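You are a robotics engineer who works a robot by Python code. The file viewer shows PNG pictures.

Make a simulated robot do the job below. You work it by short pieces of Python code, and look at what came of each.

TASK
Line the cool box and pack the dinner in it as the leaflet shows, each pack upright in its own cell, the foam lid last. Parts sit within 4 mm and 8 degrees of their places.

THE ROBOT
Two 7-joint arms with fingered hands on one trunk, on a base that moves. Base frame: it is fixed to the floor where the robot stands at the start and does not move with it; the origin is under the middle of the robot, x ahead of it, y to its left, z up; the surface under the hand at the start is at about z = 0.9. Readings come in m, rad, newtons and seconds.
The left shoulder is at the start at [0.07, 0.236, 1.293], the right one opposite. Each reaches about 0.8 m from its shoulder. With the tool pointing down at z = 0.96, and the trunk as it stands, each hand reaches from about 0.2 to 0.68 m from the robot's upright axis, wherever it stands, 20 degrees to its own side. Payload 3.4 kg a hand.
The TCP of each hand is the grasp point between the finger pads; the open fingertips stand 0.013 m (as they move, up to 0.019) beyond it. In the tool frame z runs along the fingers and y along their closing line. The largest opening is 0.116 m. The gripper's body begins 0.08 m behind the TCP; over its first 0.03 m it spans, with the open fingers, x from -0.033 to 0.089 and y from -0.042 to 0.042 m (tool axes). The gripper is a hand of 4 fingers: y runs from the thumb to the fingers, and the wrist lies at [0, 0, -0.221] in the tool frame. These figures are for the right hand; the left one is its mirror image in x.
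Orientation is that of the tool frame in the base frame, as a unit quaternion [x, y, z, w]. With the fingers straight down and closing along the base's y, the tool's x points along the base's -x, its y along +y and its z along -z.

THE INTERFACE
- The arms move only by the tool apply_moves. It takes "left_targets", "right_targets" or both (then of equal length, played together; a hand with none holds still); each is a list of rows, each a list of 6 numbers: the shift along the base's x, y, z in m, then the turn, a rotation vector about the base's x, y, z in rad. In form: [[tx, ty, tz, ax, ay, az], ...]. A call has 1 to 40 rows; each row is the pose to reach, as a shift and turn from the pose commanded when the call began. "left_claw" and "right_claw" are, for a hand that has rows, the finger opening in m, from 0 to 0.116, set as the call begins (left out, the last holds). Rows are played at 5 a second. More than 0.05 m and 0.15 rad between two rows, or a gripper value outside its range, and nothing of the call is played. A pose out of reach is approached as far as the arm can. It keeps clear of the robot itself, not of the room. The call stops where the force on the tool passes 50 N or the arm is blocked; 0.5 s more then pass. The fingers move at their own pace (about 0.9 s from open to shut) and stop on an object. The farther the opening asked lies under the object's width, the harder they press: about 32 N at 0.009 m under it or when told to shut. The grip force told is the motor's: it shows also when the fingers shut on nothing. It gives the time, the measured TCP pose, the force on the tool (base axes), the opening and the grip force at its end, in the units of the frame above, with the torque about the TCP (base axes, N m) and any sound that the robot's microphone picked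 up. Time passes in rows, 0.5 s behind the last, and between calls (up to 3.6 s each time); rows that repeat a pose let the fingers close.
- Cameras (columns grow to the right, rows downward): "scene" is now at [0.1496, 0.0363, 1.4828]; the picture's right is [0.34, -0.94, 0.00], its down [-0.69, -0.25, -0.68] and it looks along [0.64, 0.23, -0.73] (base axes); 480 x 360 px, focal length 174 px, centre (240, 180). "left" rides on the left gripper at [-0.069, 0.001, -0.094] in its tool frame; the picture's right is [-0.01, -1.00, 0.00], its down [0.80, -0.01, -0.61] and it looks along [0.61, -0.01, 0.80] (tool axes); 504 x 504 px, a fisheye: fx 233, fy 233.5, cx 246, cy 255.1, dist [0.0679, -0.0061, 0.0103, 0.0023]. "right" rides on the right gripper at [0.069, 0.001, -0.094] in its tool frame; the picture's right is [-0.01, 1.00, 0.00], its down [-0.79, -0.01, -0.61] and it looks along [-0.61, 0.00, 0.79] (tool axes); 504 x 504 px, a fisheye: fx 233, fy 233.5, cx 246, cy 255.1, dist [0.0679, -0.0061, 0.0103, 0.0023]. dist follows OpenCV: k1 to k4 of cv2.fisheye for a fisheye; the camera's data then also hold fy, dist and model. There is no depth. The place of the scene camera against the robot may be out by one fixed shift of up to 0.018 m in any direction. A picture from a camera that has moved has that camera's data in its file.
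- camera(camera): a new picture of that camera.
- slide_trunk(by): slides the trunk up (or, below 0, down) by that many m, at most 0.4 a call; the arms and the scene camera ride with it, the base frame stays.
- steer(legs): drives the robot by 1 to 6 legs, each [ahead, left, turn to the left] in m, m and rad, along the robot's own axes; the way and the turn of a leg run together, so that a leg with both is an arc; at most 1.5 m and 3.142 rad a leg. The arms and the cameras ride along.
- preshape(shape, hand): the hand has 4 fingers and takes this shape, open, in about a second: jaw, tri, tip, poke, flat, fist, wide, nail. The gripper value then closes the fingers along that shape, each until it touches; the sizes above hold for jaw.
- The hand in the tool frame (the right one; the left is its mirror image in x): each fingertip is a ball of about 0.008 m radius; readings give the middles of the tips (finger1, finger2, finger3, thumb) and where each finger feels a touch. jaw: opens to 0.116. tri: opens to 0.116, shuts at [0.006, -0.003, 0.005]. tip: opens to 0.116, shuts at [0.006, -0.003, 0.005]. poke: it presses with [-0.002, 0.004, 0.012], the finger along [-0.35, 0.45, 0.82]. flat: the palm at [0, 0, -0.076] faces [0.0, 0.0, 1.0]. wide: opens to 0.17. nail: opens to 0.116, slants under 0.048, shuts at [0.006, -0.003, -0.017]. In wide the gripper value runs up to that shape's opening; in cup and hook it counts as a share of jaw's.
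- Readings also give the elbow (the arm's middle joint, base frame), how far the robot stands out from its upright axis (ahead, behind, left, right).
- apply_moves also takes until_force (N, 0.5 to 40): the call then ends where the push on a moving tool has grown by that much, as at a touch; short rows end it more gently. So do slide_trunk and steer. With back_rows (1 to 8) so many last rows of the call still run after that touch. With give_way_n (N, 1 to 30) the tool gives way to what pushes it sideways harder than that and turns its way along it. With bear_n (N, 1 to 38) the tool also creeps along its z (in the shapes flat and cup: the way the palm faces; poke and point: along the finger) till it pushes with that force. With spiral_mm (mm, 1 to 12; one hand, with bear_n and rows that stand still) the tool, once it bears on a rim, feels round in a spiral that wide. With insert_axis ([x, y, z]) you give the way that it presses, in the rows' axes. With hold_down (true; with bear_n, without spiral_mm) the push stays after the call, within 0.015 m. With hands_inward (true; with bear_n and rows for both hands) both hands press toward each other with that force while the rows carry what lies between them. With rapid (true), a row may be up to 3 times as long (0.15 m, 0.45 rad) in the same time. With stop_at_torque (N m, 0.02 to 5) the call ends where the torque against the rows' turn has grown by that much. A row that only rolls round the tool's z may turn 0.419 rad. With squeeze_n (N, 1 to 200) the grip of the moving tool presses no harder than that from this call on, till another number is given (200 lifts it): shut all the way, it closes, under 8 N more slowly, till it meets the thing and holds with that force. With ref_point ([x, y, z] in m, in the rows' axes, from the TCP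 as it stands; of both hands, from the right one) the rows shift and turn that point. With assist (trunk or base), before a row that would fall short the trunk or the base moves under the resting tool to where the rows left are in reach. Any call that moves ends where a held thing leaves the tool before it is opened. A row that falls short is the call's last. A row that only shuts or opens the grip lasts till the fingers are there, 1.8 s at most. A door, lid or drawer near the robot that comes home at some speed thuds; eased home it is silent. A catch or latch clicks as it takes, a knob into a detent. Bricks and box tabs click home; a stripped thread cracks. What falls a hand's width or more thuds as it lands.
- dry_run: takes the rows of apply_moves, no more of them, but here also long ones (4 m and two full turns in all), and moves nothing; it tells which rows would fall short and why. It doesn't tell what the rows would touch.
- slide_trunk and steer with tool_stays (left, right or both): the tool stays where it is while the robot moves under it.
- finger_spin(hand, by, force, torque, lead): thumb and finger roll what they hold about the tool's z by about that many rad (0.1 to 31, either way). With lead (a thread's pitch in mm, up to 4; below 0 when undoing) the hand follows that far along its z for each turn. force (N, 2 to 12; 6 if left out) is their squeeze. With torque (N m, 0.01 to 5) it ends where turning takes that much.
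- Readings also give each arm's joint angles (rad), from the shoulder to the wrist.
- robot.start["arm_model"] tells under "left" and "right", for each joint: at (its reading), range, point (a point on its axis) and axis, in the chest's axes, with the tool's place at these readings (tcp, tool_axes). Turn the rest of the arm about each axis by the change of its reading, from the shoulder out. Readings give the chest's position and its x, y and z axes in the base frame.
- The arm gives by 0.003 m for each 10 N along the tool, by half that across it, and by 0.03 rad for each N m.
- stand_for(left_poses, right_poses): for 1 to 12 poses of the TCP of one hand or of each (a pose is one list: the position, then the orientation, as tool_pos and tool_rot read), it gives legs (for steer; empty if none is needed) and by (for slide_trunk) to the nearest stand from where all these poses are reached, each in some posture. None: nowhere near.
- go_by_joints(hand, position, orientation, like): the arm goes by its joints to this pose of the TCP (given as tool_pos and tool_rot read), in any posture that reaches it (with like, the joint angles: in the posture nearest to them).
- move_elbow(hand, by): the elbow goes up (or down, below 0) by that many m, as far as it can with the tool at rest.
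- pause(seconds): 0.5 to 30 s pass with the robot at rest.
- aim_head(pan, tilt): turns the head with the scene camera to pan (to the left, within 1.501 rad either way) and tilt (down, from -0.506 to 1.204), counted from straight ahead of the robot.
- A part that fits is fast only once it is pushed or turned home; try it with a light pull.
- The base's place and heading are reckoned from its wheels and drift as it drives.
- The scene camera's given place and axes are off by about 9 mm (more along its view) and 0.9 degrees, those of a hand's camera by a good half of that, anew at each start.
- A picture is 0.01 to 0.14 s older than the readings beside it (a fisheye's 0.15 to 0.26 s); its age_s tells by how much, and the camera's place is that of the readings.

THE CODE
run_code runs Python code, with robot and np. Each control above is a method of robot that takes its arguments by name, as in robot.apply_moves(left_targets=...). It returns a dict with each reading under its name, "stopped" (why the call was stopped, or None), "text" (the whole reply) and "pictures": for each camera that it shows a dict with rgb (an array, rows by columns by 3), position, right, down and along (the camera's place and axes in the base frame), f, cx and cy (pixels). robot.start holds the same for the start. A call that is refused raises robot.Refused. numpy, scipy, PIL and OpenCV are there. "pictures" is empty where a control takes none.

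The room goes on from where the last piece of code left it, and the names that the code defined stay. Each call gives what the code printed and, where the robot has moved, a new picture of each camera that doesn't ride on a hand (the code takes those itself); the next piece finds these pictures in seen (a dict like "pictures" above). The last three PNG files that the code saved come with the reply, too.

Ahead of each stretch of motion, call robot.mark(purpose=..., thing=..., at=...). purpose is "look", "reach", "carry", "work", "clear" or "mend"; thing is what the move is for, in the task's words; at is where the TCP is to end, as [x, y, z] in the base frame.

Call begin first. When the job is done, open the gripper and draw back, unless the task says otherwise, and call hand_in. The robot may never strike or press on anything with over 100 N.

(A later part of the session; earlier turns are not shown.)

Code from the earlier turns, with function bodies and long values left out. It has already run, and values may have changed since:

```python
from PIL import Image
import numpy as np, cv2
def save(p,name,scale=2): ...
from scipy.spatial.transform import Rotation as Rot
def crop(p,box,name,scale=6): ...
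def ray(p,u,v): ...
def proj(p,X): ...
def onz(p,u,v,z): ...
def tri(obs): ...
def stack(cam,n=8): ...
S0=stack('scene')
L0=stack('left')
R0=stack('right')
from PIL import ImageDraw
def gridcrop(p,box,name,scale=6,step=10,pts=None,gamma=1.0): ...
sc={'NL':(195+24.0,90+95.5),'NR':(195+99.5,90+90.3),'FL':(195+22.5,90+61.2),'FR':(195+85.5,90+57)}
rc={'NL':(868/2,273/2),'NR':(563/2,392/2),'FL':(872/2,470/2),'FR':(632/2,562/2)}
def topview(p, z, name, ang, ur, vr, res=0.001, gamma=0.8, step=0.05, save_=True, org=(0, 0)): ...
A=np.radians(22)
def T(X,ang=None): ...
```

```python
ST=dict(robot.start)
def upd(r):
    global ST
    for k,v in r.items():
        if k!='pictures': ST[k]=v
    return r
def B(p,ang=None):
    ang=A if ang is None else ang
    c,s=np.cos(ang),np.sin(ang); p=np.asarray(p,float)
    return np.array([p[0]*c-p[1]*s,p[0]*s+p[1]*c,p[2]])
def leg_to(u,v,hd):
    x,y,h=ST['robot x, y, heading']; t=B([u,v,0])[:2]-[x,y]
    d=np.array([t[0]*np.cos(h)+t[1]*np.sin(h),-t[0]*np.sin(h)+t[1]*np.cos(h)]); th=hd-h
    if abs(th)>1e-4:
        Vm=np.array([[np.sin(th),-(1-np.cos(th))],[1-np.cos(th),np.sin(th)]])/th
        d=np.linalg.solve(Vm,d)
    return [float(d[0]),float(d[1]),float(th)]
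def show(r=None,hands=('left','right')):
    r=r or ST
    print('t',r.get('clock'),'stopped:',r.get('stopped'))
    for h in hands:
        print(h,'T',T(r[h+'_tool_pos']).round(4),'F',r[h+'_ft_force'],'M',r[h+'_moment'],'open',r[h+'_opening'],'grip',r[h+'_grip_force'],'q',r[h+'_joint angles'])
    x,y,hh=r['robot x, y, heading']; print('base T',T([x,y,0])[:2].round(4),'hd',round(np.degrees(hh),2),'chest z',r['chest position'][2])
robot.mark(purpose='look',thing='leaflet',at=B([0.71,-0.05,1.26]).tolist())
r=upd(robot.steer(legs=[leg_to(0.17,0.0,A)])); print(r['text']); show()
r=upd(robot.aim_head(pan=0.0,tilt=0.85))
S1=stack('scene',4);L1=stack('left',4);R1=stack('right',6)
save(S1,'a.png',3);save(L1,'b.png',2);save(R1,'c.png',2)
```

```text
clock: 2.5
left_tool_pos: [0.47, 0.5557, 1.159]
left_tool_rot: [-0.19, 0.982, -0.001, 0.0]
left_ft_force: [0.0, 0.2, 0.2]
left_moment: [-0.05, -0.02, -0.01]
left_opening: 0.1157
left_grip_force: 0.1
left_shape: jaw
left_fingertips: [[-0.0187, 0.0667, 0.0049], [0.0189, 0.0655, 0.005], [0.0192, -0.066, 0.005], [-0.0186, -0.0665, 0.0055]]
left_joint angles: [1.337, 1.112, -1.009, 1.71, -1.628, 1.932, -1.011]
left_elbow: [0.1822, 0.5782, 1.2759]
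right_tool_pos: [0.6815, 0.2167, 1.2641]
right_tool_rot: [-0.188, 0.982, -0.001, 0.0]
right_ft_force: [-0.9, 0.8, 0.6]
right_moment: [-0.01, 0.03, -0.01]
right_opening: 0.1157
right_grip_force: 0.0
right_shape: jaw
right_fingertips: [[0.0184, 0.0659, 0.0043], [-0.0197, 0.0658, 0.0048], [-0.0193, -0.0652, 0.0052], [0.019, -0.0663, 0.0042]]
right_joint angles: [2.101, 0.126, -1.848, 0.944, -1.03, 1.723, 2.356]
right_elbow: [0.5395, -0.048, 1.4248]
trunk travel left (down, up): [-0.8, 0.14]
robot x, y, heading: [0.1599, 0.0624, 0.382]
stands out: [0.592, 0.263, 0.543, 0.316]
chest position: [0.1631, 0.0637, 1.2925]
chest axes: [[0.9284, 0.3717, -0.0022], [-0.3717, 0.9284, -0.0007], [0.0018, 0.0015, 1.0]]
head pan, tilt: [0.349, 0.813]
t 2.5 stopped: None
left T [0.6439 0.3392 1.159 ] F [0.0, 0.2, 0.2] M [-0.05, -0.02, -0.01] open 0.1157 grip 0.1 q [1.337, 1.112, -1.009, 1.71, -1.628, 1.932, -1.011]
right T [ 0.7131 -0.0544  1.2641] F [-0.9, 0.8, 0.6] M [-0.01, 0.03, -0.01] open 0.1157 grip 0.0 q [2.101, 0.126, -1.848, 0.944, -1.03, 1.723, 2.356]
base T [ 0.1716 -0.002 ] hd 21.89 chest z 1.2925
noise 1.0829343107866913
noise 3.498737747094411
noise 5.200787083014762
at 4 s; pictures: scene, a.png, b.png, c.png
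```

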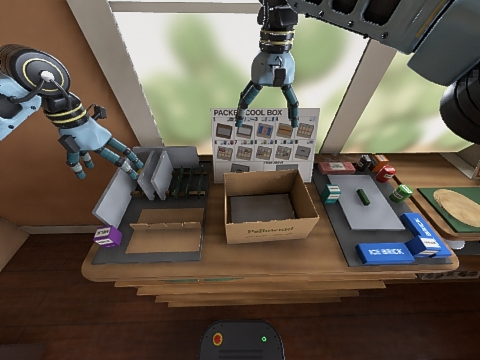

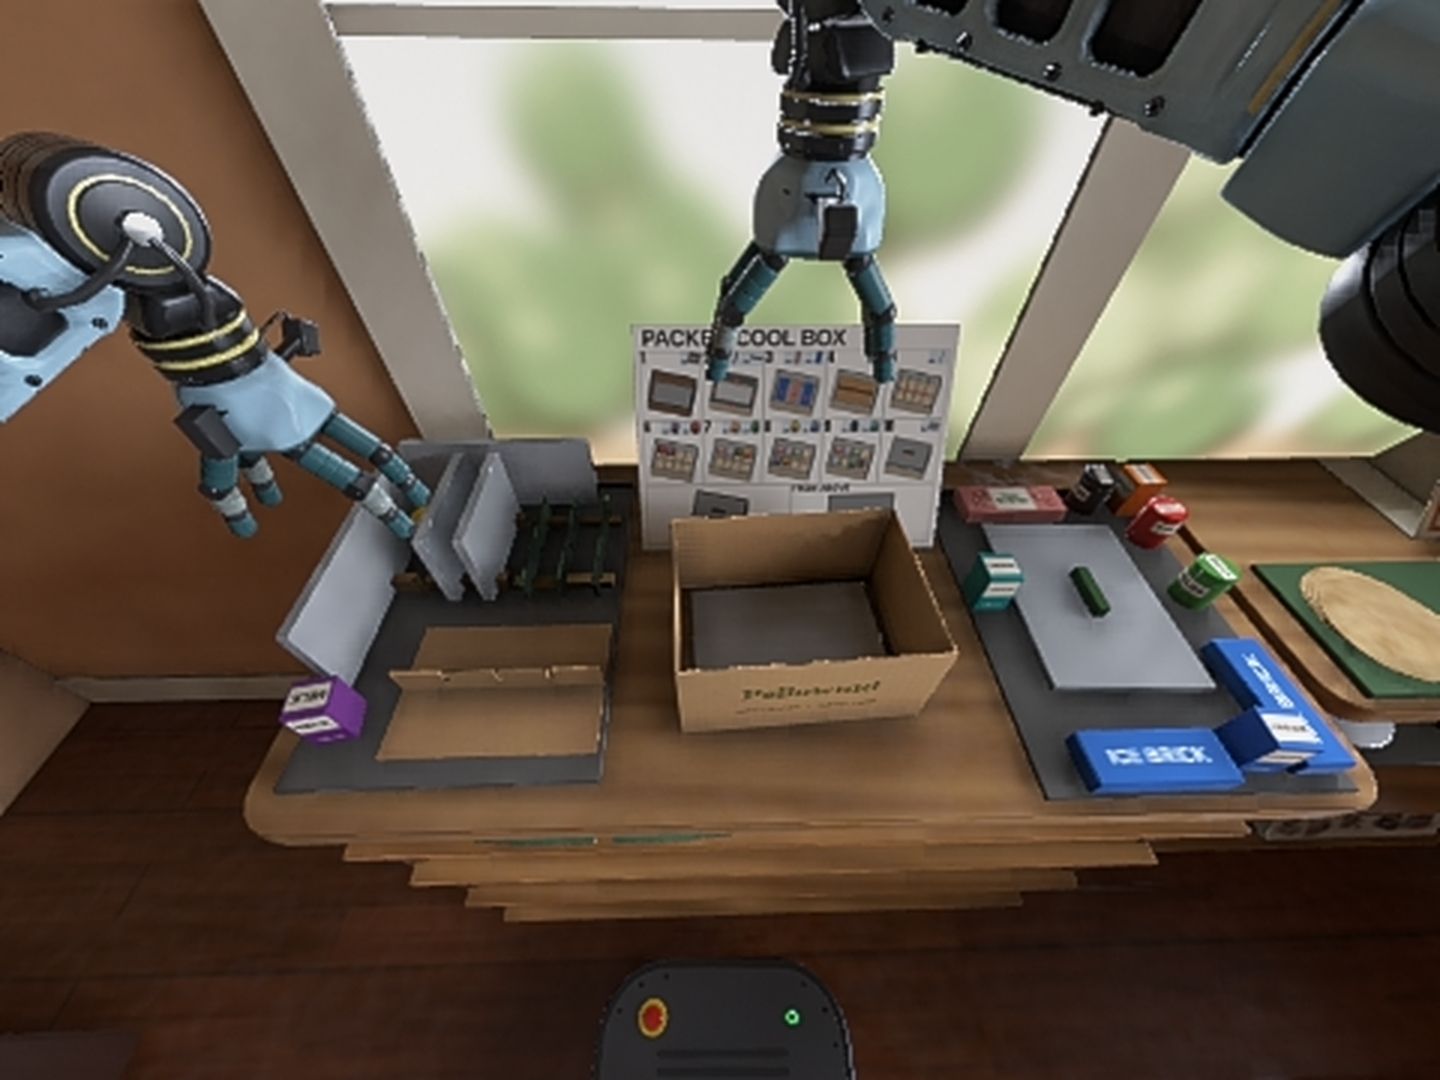

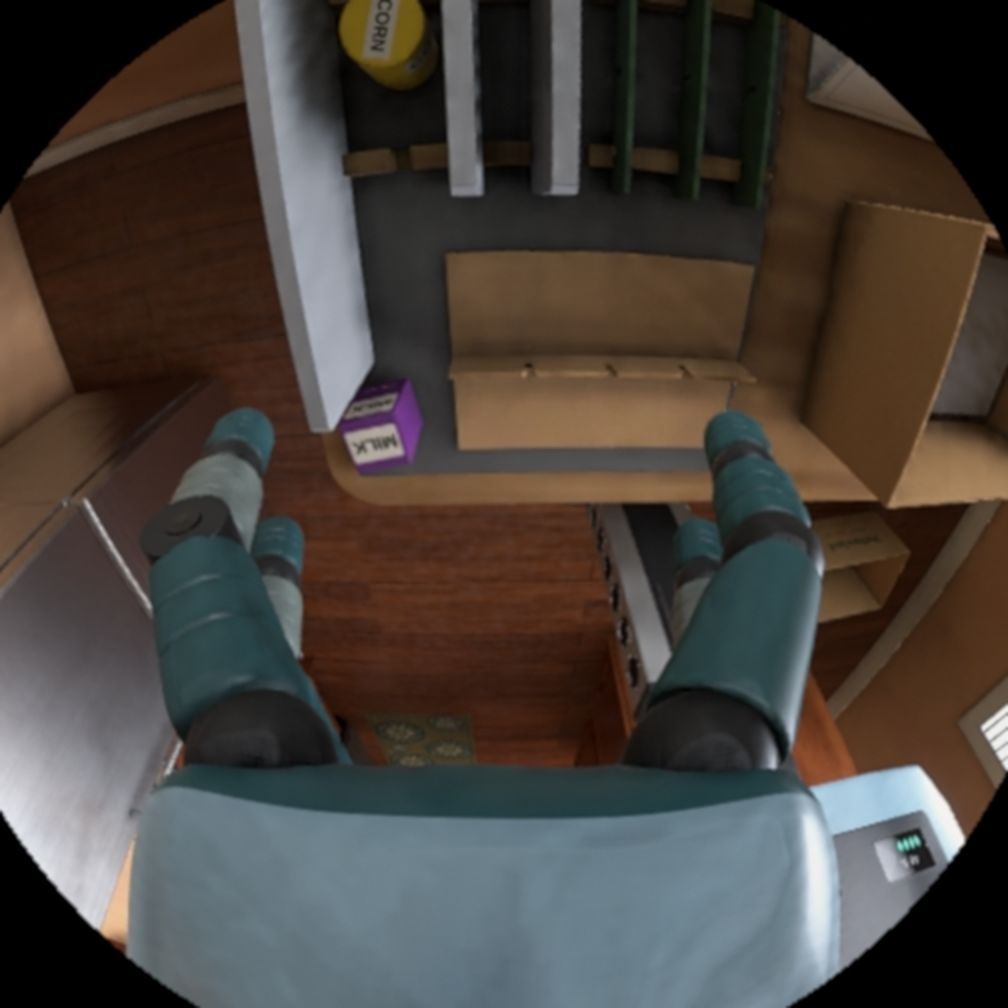

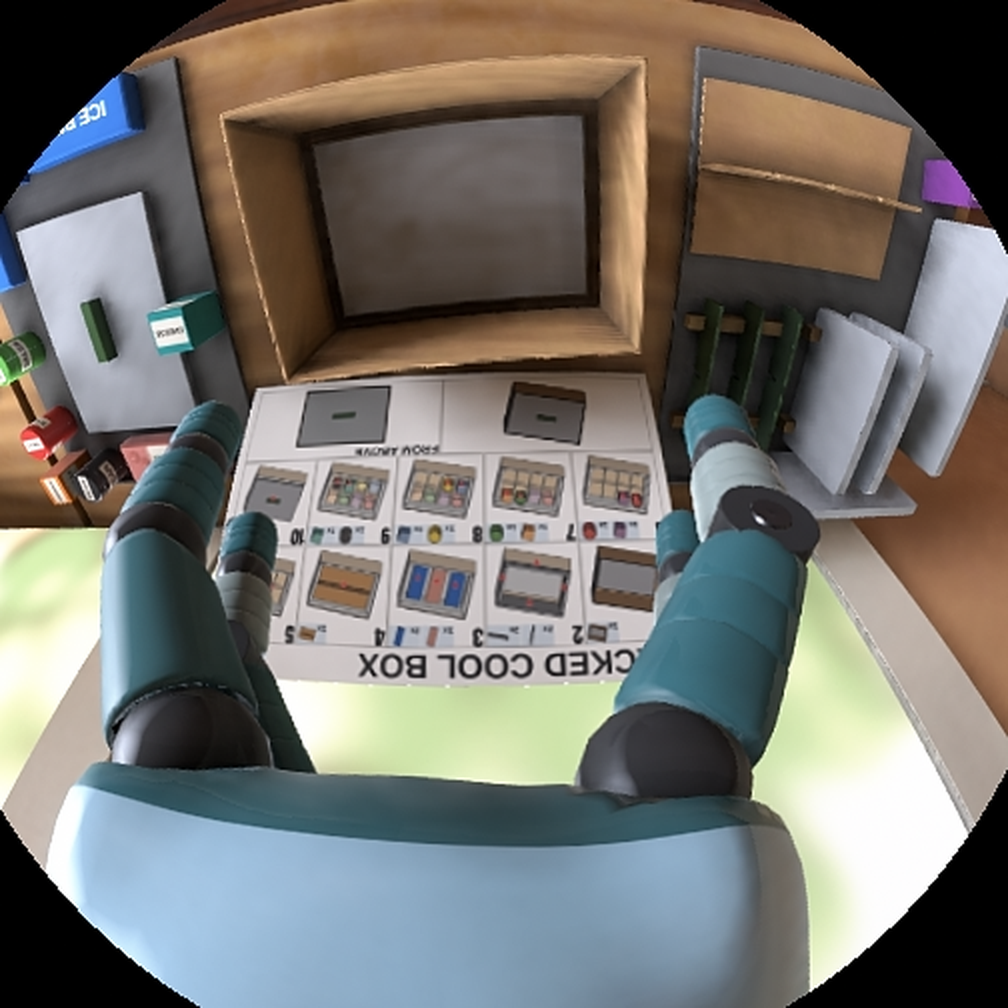

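```python
def planeview(p,O,ex,ey,w,h,res,gamma=1.0):
    xs=np.arange(0,w,res); ys=np.arange(0,h,res)
    Y,X=np.meshgrid(ys,xs,indexing='ij')
    W=np.asarray(O)+X[...,None]*np.asarray(ex)+Y[...,None]*np.asarray(ey)
    q=proj(p,W).astype(np.float32)
    a=np.clip(255*(np.asarray(p['rgb'],float)/255)**gamma,0,255).astype(np.float32)
    out=cv2.remap(a,q[...,0]-0.5,q[...,1]-0.5,cv2.INTER_LANCZOS4)
    return np.clip(out,0,255).astype(np.uint8)
R1=stack('right',16)
LTL=B([0.972,0.108,1.157]); lex=B([0,-1,0]); ley=B([0.815-0.972,0,0.897-1.157]); ley/=np.linalg.norm(ley)
img=planeview(R1,LTL-0.02*lex-0.01*ley,lex,ley,0.47,0.33,0.0003)
Image.fromarray(img).save('a.png')
```

```text
noise 1.3996735964358296
at 4 s; pictures: a.png
```

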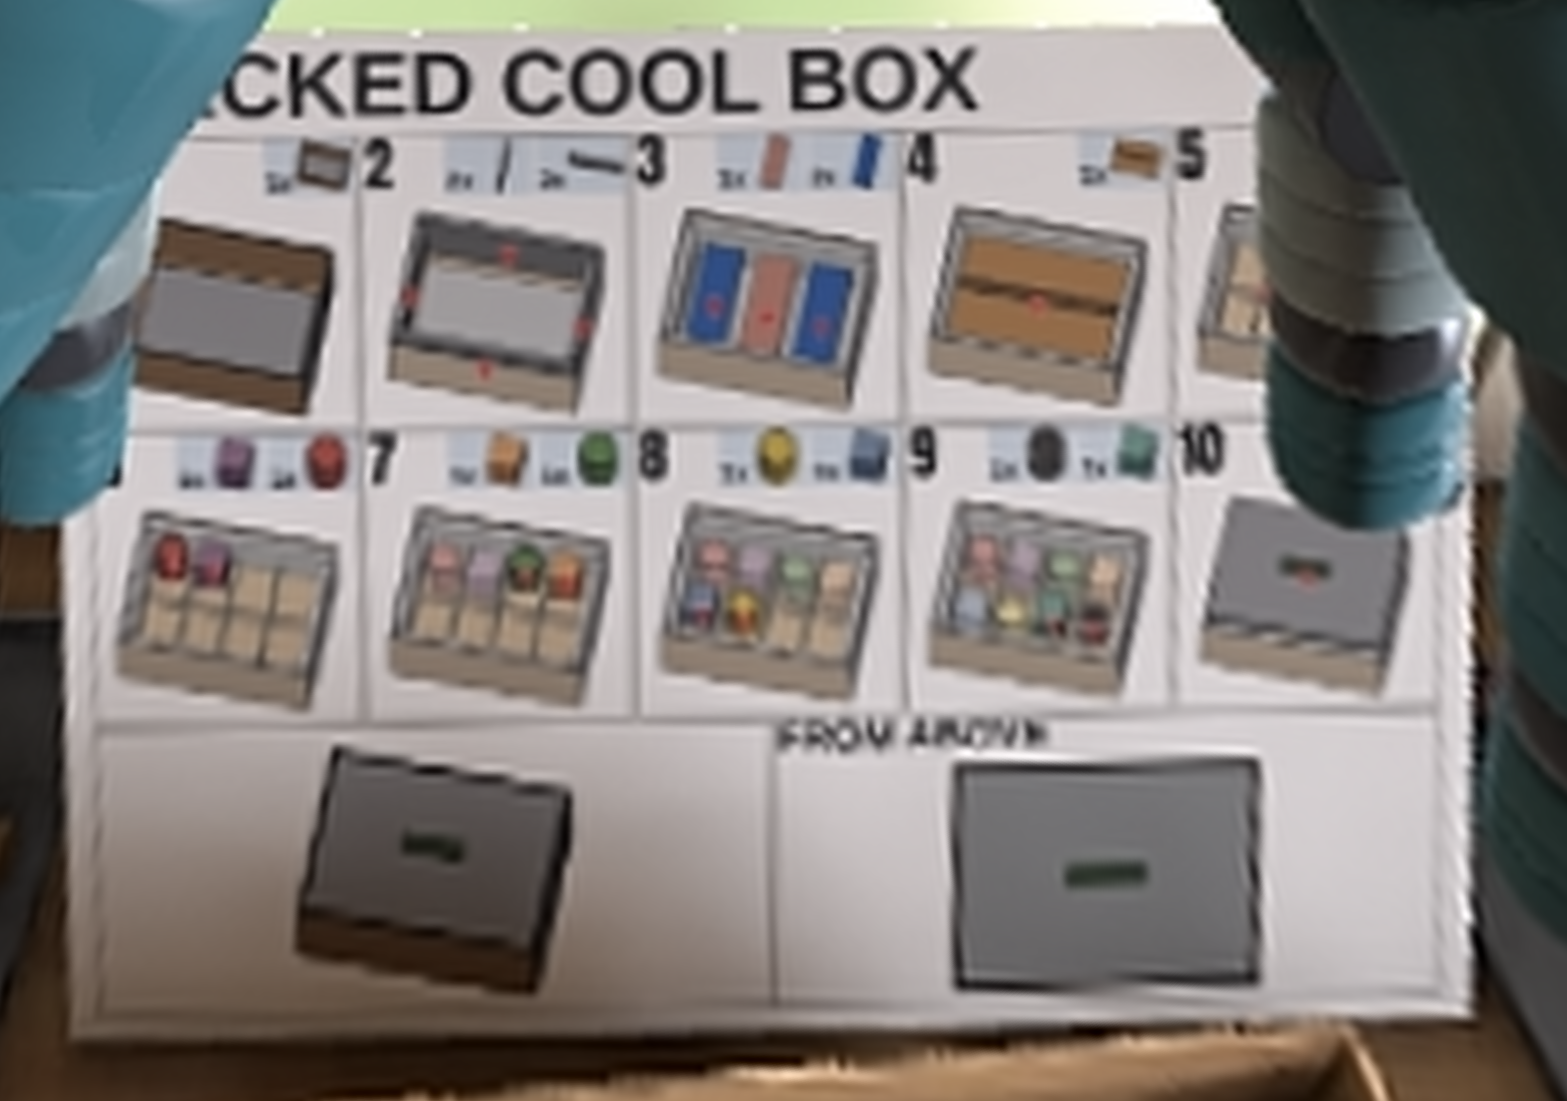

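```python
from scipy.spatial.transform import Slerp
Rdown=Rot.from_quat([0,1,0,0])
def Rz(a): return Rot.from_rotvec([0,0,a])
def ori(yaw=0,pitch=0,roll=0,pre=0):
    # table frame; yaw about vertical (deg); pitch: fingers lean to the hand's 'forward' (-x tool); roll: fingers lean to +y tool; pre: spin about tool axis before the lean
    return Rz(A+np.radians(yaw))*Rot.from_rotvec([0,-np.radians(pitch),0])*Rot.from_rotvec([np.radians(roll),0,0])*Rz(np.radians(pre))*Rdown
CMD={}
def meas(h): return np.array(ST[h+'_tool_pos']),Rot.from_quat(ST[h+'_tool_rot'])
def cur(h): return CMD[h] if h in CMD else meas(h)
def path_rows(p0,R0_,wps,vmax=0.04,wmax=0.13,smooth=0.0,ease=True):
    # wps: list of (pos base, Rot); returns list of (pos,Rot) sampled for rows
    ps=[np.array(p0)]+[np.array(w[0]) for w in wps]; Rs=[R0_]+[w[1] for w in wps]
    vm=[w[2] if len(w)>2 else vmax for w in wps]
    ds=[max(np.linalg.norm(ps[i+1]-ps[i])/vm[i],(Rs[i+1]*Rs[i].inv()).magnitude()/wmax,1e-6) for i in range(len(wps))]
    s=np.concatenate([[0],np.cumsum(ds)]); n=max(1,int(np.ceil(s[-1])))
    if ease and n>=3:
        w=np.ones(n+1); w[0]=0.55; w[-1]=0.45
        t=np.cumsum(w)/w.sum()*s[-1]
    else: t=np.linspace(0,s[-1],n+1)[1:]
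    t=np.clip(t,0,s[-1]); sl=Slerp(s,Rot.concatenate(Rs)); ps=np.array(ps)
    return [(np.array([np.interp(x,s,ps[:,k]) for k in range(3)]),sl(x)) for x in t]
def to_rows(p0,R0_,poses):
    return [np.concatenate([p-p0,(R*R0_.inv()).as_rotvec()]).tolist() for p,R in poses]
def rows_for(h,wps,hold=0,**kw):
    p0,R0_=cur(h)
    poses=path_rows(p0,R0_,[(B(w[0]),)+tuple(w[1:]) for w in wps],**kw)
    poses+= [poses[-1]]*hold
    return to_rows(p0,R0_,poses),poses
def dry(h,wps,**kw):
    rows,_=rows_for(h,wps,**kw)
    r=robot.dry_run(**{h+'_targets':rows[:40]}); print(len(rows),'rows:',r['text']); return r
def go(h,wps,claw=None,hold=0,vmax=0.04,wmax=0.13,ease=True,quiet=False,other=None,**kw):
    rows,poses=rows_for(h,wps,hold=hold,vmax=vmax,wmax=wmax,ease=ease)
    args={h+'_targets':rows}
    if claw is not None: args[h+'_claw']=claw
    o='left' if h=='right' else 'right'
    if other is not None:
        rows2,poses2=rows_for(o,other['wps'],vmax=other.get('vmax',vmax),wmax=wmax)
        n=max(len(rows),len(rows2)); rows+= [rows[-1]]*(n-len(rows)); rows2+=[rows2[-1]]*(n-len(rows2))
        args[h+'_targets']=rows; args[o+'_targets']=rows2
        if other.get('claw') is not None: args[o+'_claw']=other['claw']
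    assert len(rows)<=40,len(rows)
    r=upd(robot.apply_moves(**args,**kw))
    for hh,ps in [(h,poses)]+([(o,poses2)] if other is not None else []):
        err=np.linalg.norm(meas(hh)[0]-ps[-1][0])
        if r['stopped'] or err>0.006 or 'bear_n' in kw or 'give_way_n' in kw: CMD.pop(hh,None)
        else: CMD[hh]=ps[-1]
        if not quiet: print(hh,'err mm',(1000*T(meas(hh)[0]-ps[-1][0])).round(1),'deg',np.degrees(T((meas(hh)[1]*ps[-1][1].inv()).as_rotvec())).round(2))
    if not quiet:
        extra=[l for l in r['text'].split('\n') if not any(l.startswith(k) for k in ['clock','left_','right_','trunk travel','robot x','stands out','chest','head pan'])]
        if extra: print(extra)
        show(r,hands=(h,) if other is None else ('left','right'))
    return r
def mark(purpose,thing,at): robot.mark(purpose=purpose,thing=thing,at=[float(x) for x in B(at)])
# arm model
AM=robot.start['arm_model']
def fk(h,q,full=False):
    m=AM[h]; Rc=np.eye(3); t=np.zeros(3); pts=[];axs=[]
    for i in range(7):
        a=np.array(m['axis'][i]); a=a/np.linalg.norm(a); p=np.array(m['point'][i])
        pts.append(Rc@p+t); axs.append(Rc@a)
        Ri=Rot.from_rotvec(a*(q[i]-m['at'][i])).as_matrix()
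        t=t+Rc@(p-Ri@p); Rc=Rc@Ri
    pos=Rc@np.array(m['tcp'])+t; Rt=Rc@np.array(m['tool_axes']).T
    return (pos,Rt,np.array(pts),np.array(axs)) if full else (pos,Rt)
def ik(h,pT,R,base,q0,iters=150):
    # base=(u,v,heading rel. table deg,chest z)
    Rb=Rz(A+np.radians(base[2])).as_matrix(); ob=B([base[0],base[1],base[3]])
    pc=Rb.T@(B(pT)-ob); Rc=Rb.T@R.as_matrix()
    lim=np.array(AM[h]['range']); lo=lim[:,0]+0.06; hi=lim[:,1]-0.06; q=np.array(q0,float)
    for it in range(iters):
        pos,Rt,pts,axs=fk(h,q,True)
        e=np.concatenate([pc-pos,0.3*Rot.from_matrix(Rc@Rt.T).as_rotvec()])
        if np.linalg.norm(e)<2e-4: break
        J=np.vstack([np.cross(axs,pos-pts).T,0.3*axs.T]); free=np.ones(7)
        for _ in range(3):
            Jf=J*free; dq=Jf.T@np.linalg.solve(Jf@Jf.T+4e-4*np.eye(6),e)
            bad=((q+dq<lo)|(q+dq>hi))&(free>0)
            if not bad.any(): break
            free[bad]=0
        m=np.abs(dq).max(); 
        if m>0.25: dq*=0.25/m
        q=np.clip(q+dq,lo,hi)
    return q,np.linalg.norm(e)
def base_now():
    x,y,hh=ST['robot x, y, heading']; t=T([x,y,0]); return (t[0],t[1],np.degrees(hh-A),ST['chest position'][2])
for h in ['left','right']:
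    print(ik(h,T(meas(h)[0]),meas(h)[1],base_now(),ST[h+'_joint angles']))
    pos,Rt,pts,axs=fk(h,[1.57,0,0,0.035,0,0,0],True); print(pts.round(3),pos)
CAMOFF={'right':np.array([0.069,0.001,-0.094]),'left':np.array([-0.069,0.001,-0.094])}
# look pose: camera 0.16 from leaflet at rows 1/2 boundary
nrm=T(np.cross(lex,ley)); print('into leaflet',nrm)
def lookpose(v,d,down=0.115,pitch=52):
    c=T(LTL+ley*down); c[1]=v; R=ori(0,pitch); cam=c-nrm*d
    return cam-T(R.apply(CAMOFF['right'])),R
pl=lookpose(-0.04,0.165); print(pl[0])
dry('right',[pl,lookpose(-0.19,0.165)])
```

```text
(array([ 1.34251458,  1.08398973, -1.01639129,  1.66486774, -1.64419632,
        1.93111057, -1.03177237]), np.float64(7.016644214102135e-06))
[[0.066 0.168 0.   ]
 [0.066 0.235 0.001]
 [0.148 0.235 0.001]
 [0.339 0.234 0.03 ]
 [0.438 0.234 0.005]
 [0.644 0.234 0.013]
 [0.699 0.234 0.015]] [0.86526045 0.2344031  0.02101259]
(array([ 2.08380684,  0.08991566, -1.8544118 ,  0.87433963, -1.034888  ,
        1.73508565,  2.32846205]), np.float64(6.175675300980636e-05))
[[ 0.066 -0.171  0.   ]
 [ 0.066 -0.238  0.   ]
 [ 0.148 -0.238  0.   ]
 [ 0.339 -0.238  0.029]
 [ 0.438 -0.238  0.004]
 [ 0.644 -0.238  0.012]
 [ 0.699 -0.238  0.014]] [ 0.86501047 -0.23780273  0.02010347]
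into leaflet [ 0.85603696  0.         -0.51691462]
[ 0.88786237 -0.041       1.14034723]
12 rows: every row is in reach
right fingertips at the last pose, as now bent (base frame): [[0.862, 0.212, 1.123], [0.884, 0.221, 1.153], [0.933, 0.098, 1.153], [0.912, 0.089, 1.123]]
at 4 s; pictures: scene
```

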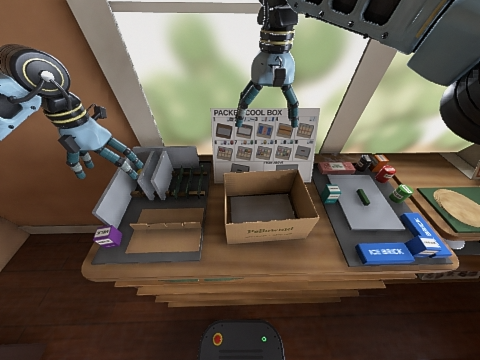

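```python
mark('look','leaflet',pl[0])
go('right',[pl])
R2=stack('right',12)
save(R2,'b.png',2)
img=planeview(R2,LTL-0.02*lex-0.01*ley,lex,ley,0.47,0.25,0.0003)
Image.fromarray(img).save('a.png')
```

```text
right err mm [-0.1  1.3  1.3] deg [-0.14  0.31  0.23]
["right joints allow a turn about the tool's z of: [0.524, -6.109]"]
t 6.0 stopped: None
right T [ 0.8878 -0.0397  1.1416] F [0.3, 0.2, 0.7] M [0.01, 0.0, -0.01] open 0.1157 grip 0.1 q [1.887, 0.133, -2.119, 1.194, -2.028, 0.84, 2.976]
base T [ 0.1717 -0.0021] hd 21.89 chest z 1.2919
noise 3.1616329915760213
at 6 s; pictures: scene, b.png, a.png
```

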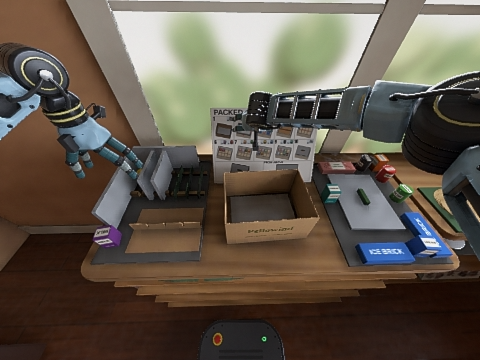

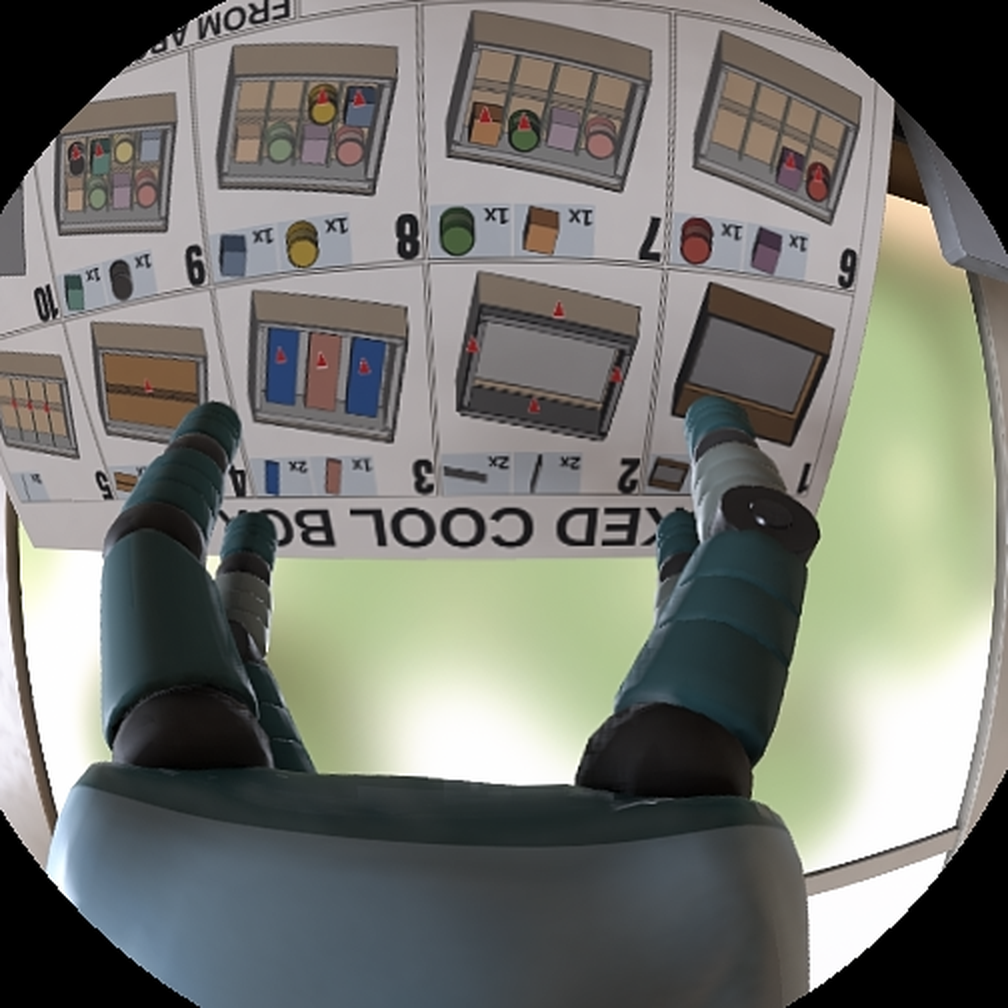

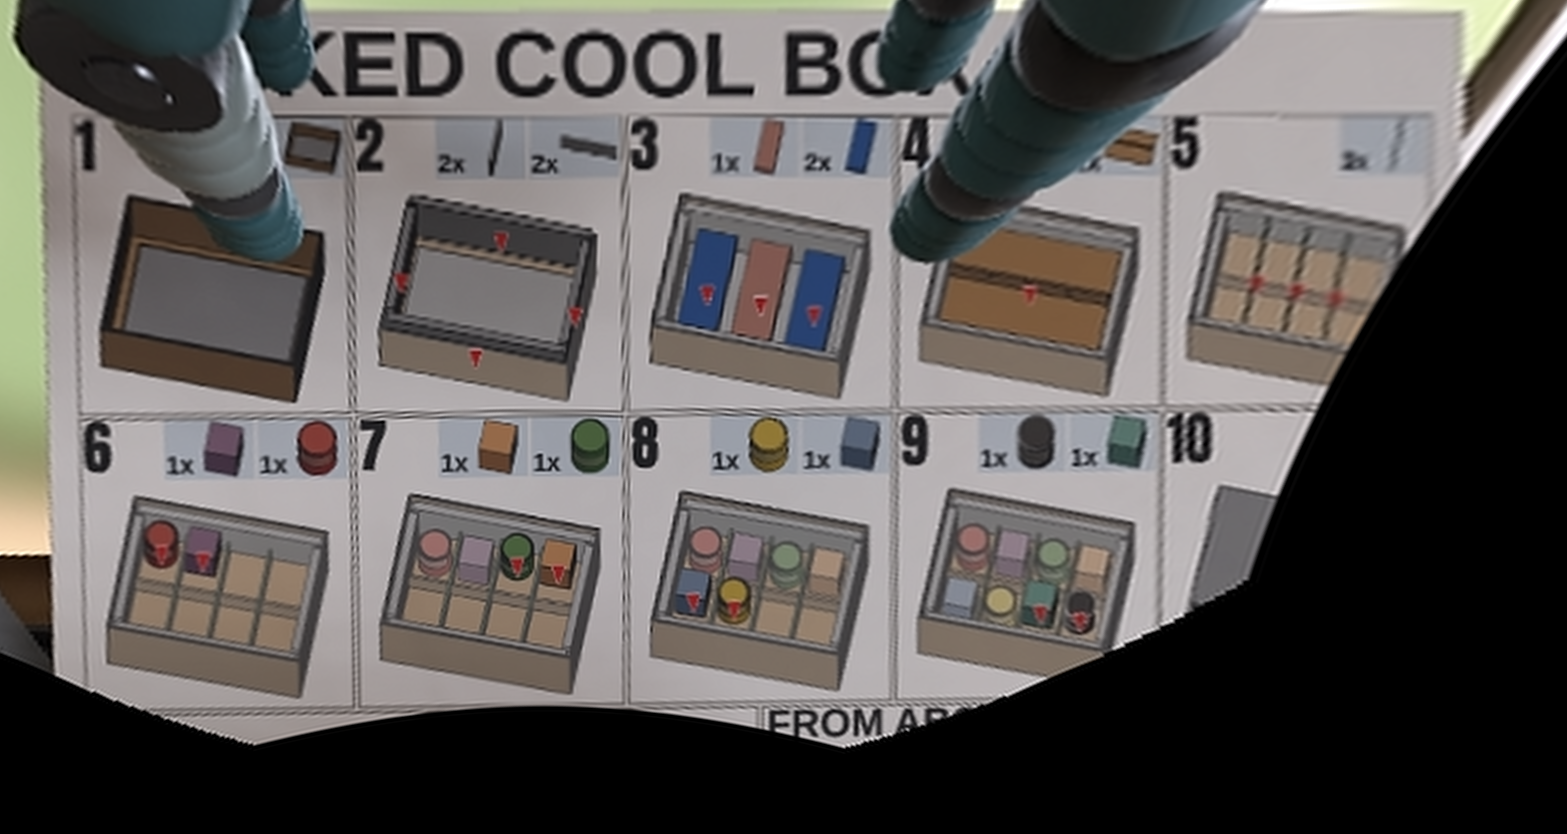

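```python
def leaf(p,x0,y0,w,h,res=0.00008,gamma=0.8):
    return planeview(p,LTL-0.02*lex-0.01*ley+x0*lex+y0*ley,lex,ley,w,h,res,gamma)
Image.fromarray(leaf(R2,0.105,0.05,0.085,0.075)).save('a.png')
Image.fromarray(leaf(R2,0.187,0.05,0.085,0.075)).save('b.png')
Image.fromarray(leaf(R2,0.187,0.138,0.165,0.075,res=0.0001)).save('c.png')
```

```text
at 6 s; pictures: a.png, b.png, c.png
```

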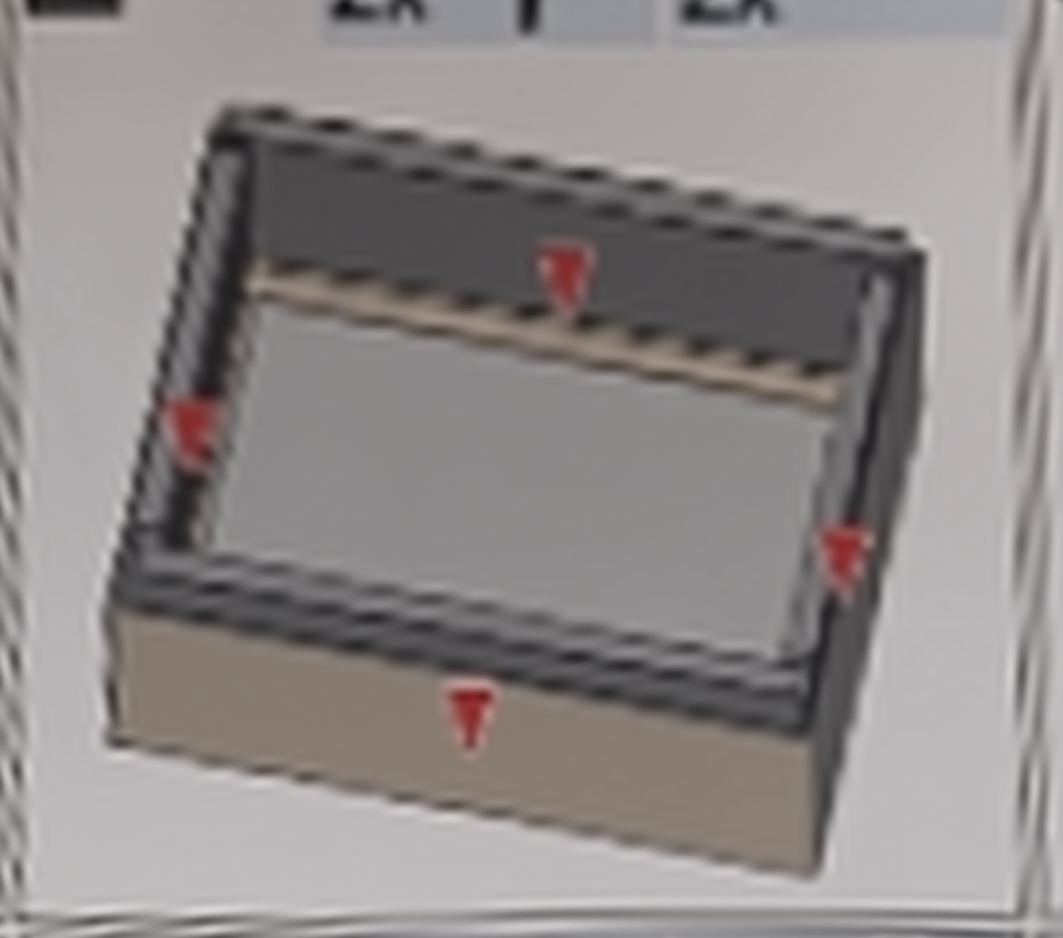

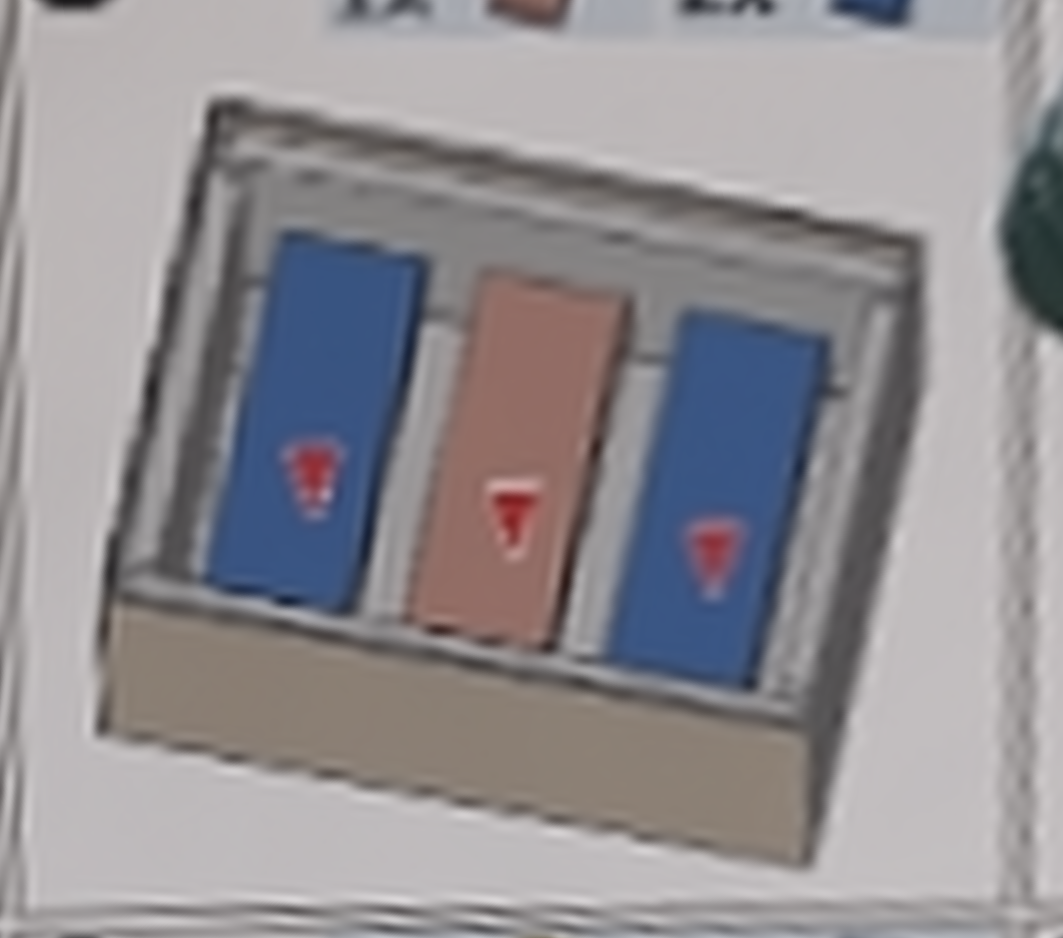

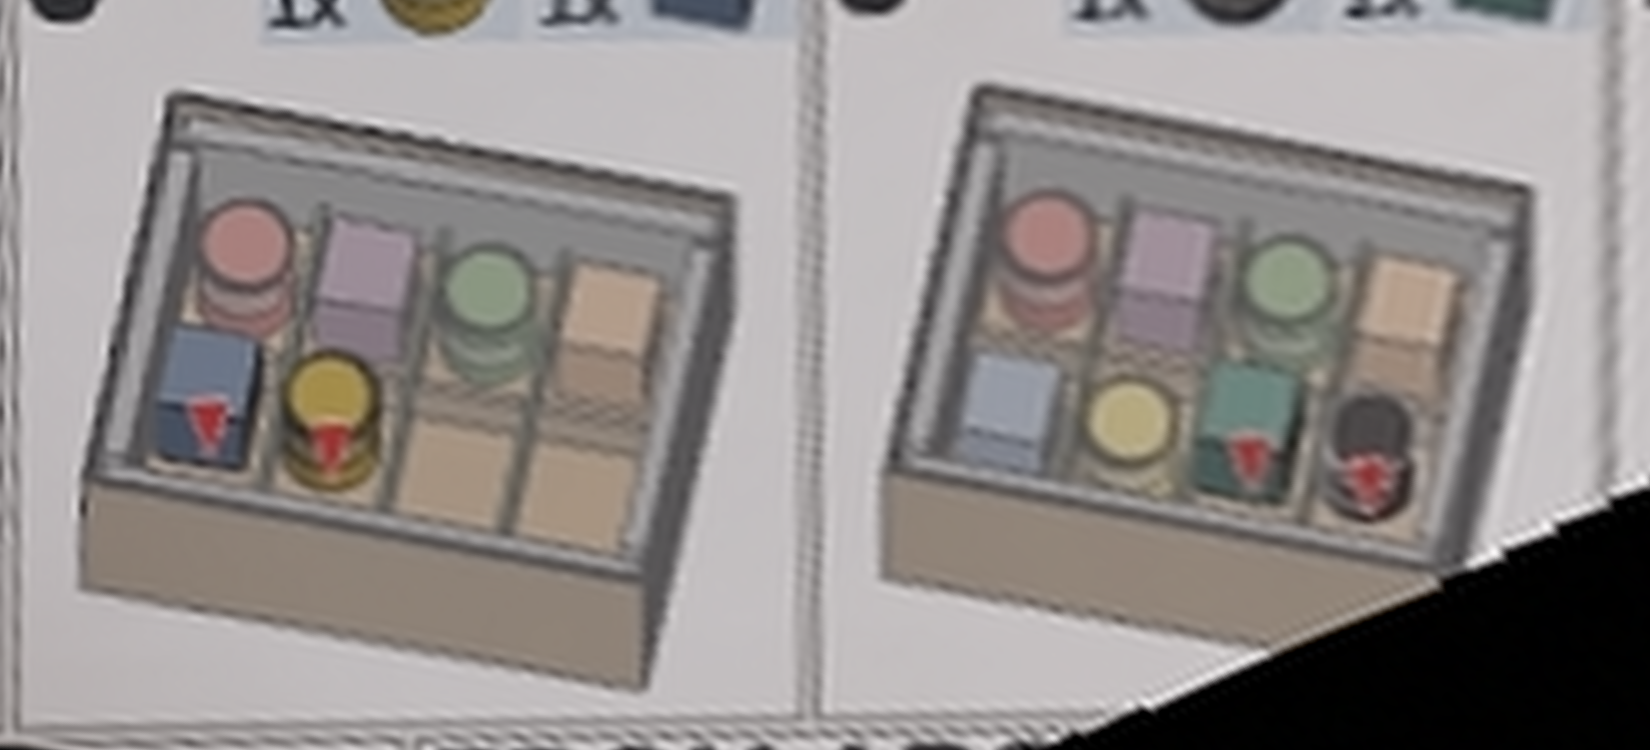

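```python
def sphere_outline(p,C,r,n=40):
    d=C-np.array(p['position']); L=np.linalg.norm(d); d/=L
    a=np.cross(d,[0.3,0.5,0.8]); a/=np.linalg.norm(a); b=np.cross(d,a); t=np.linspace(0,2*np.pi,n)
    return proj(p,C-d*r*r/L+r*np.sqrt(1-r*r/L/L)*(np.outer(np.cos(t),a)+np.outer(np.sin(t),b)))
def overlay(p,box,name,scale=5,lines=(),pts=(),gamma=0.8,step=10,ret=False):
    a=np.clip(255*(np.asarray(p['rgb'],float)/255)**gamma,0,255).astype(np.uint8)
    im=Image.fromarray(a).crop(box); im=im.resize((int(im.width*scale),int(im.height*scale)),Image.BICUBIC)
    d=ImageDraw.Draw(im)
    for u in range((box[0]//step+1)*step,box[2],step):
        x=(u-box[0])*scale; d.line([(x,0),(x,8)],fill=(255,255,0)); d.text((x+2,8),str(u),fill=(255,255,0))
    for v in range((box[1]//step+1)*step,box[3],step):
        y=(v-box[1])*scale; d.line([(0,y),(8,y)],fill=(255,255,0)); d.text((10,y-5),str(v),fill=(255,255,0))
    for l in lines:
        d.line([((q[0]-box[0])*scale,(q[1]-box[1])*scale) for q in l],fill=(255,0,0))
    for q in pts:
        x=(q[0]-box[0])*scale; y=(q[1]-box[1])*scale; d.ellipse([x-1.5,y-1.5,x+1.5,y+1.5],fill=(0,255,0))
    if ret: return im
    im.save(name)
for h,p,nm in [('left',L0,'a.png'),('right',R0,'b.png')]:
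    s=robot.start; tp=np.array(s[h+'_tool_pos']); R=Rot.from_quat(s[h+'_tool_rot'])
    print(h,'cam in tool',R.inv().apply(p['position']-tp).round(4),[R.inv().apply(p[k]).round(4) for k in ['right','down','along']])
    overlay(p,(70,185,420,310),nm,4,lines=[sphere_outline(p,tp+R.apply(f),0.008) for f in s[h+'_fingertips']])
tp,R=meas('right'); p=R2
print('cam in tool',R.inv().apply(p['position']-tp).round(4),[R.inv().apply(p[k]).round(4) for k in ['right','down','along']])
print(robot.camera(camera='right')['text'])
```

```text
left cam in tool [-0.0671  0.0021 -0.0949] [array([-9.5e-03, -1.0e+00,  7.0e-04]), array([ 0.7968, -0.0079, -0.6042]), array([ 0.6042, -0.0053,  0.7968])]
right cam in tool [ 0.0685  0.0008 -0.0934] [array([-1.03e-02,  1.00e+00, -2.00e-04]), array([-0.7922, -0.0083, -0.6103]), array([-0.6102, -0.006 ,  0.7923])]
cam in tool [ 0.0697  0.0027 -0.0933] [array([-0.0098,  0.9999,  0.0018]), array([-0.7942, -0.0067, -0.6076]), array([-0.6075, -0.0074,  0.7942])]
taken
at 6 s; pictures: a.png, b.png
```

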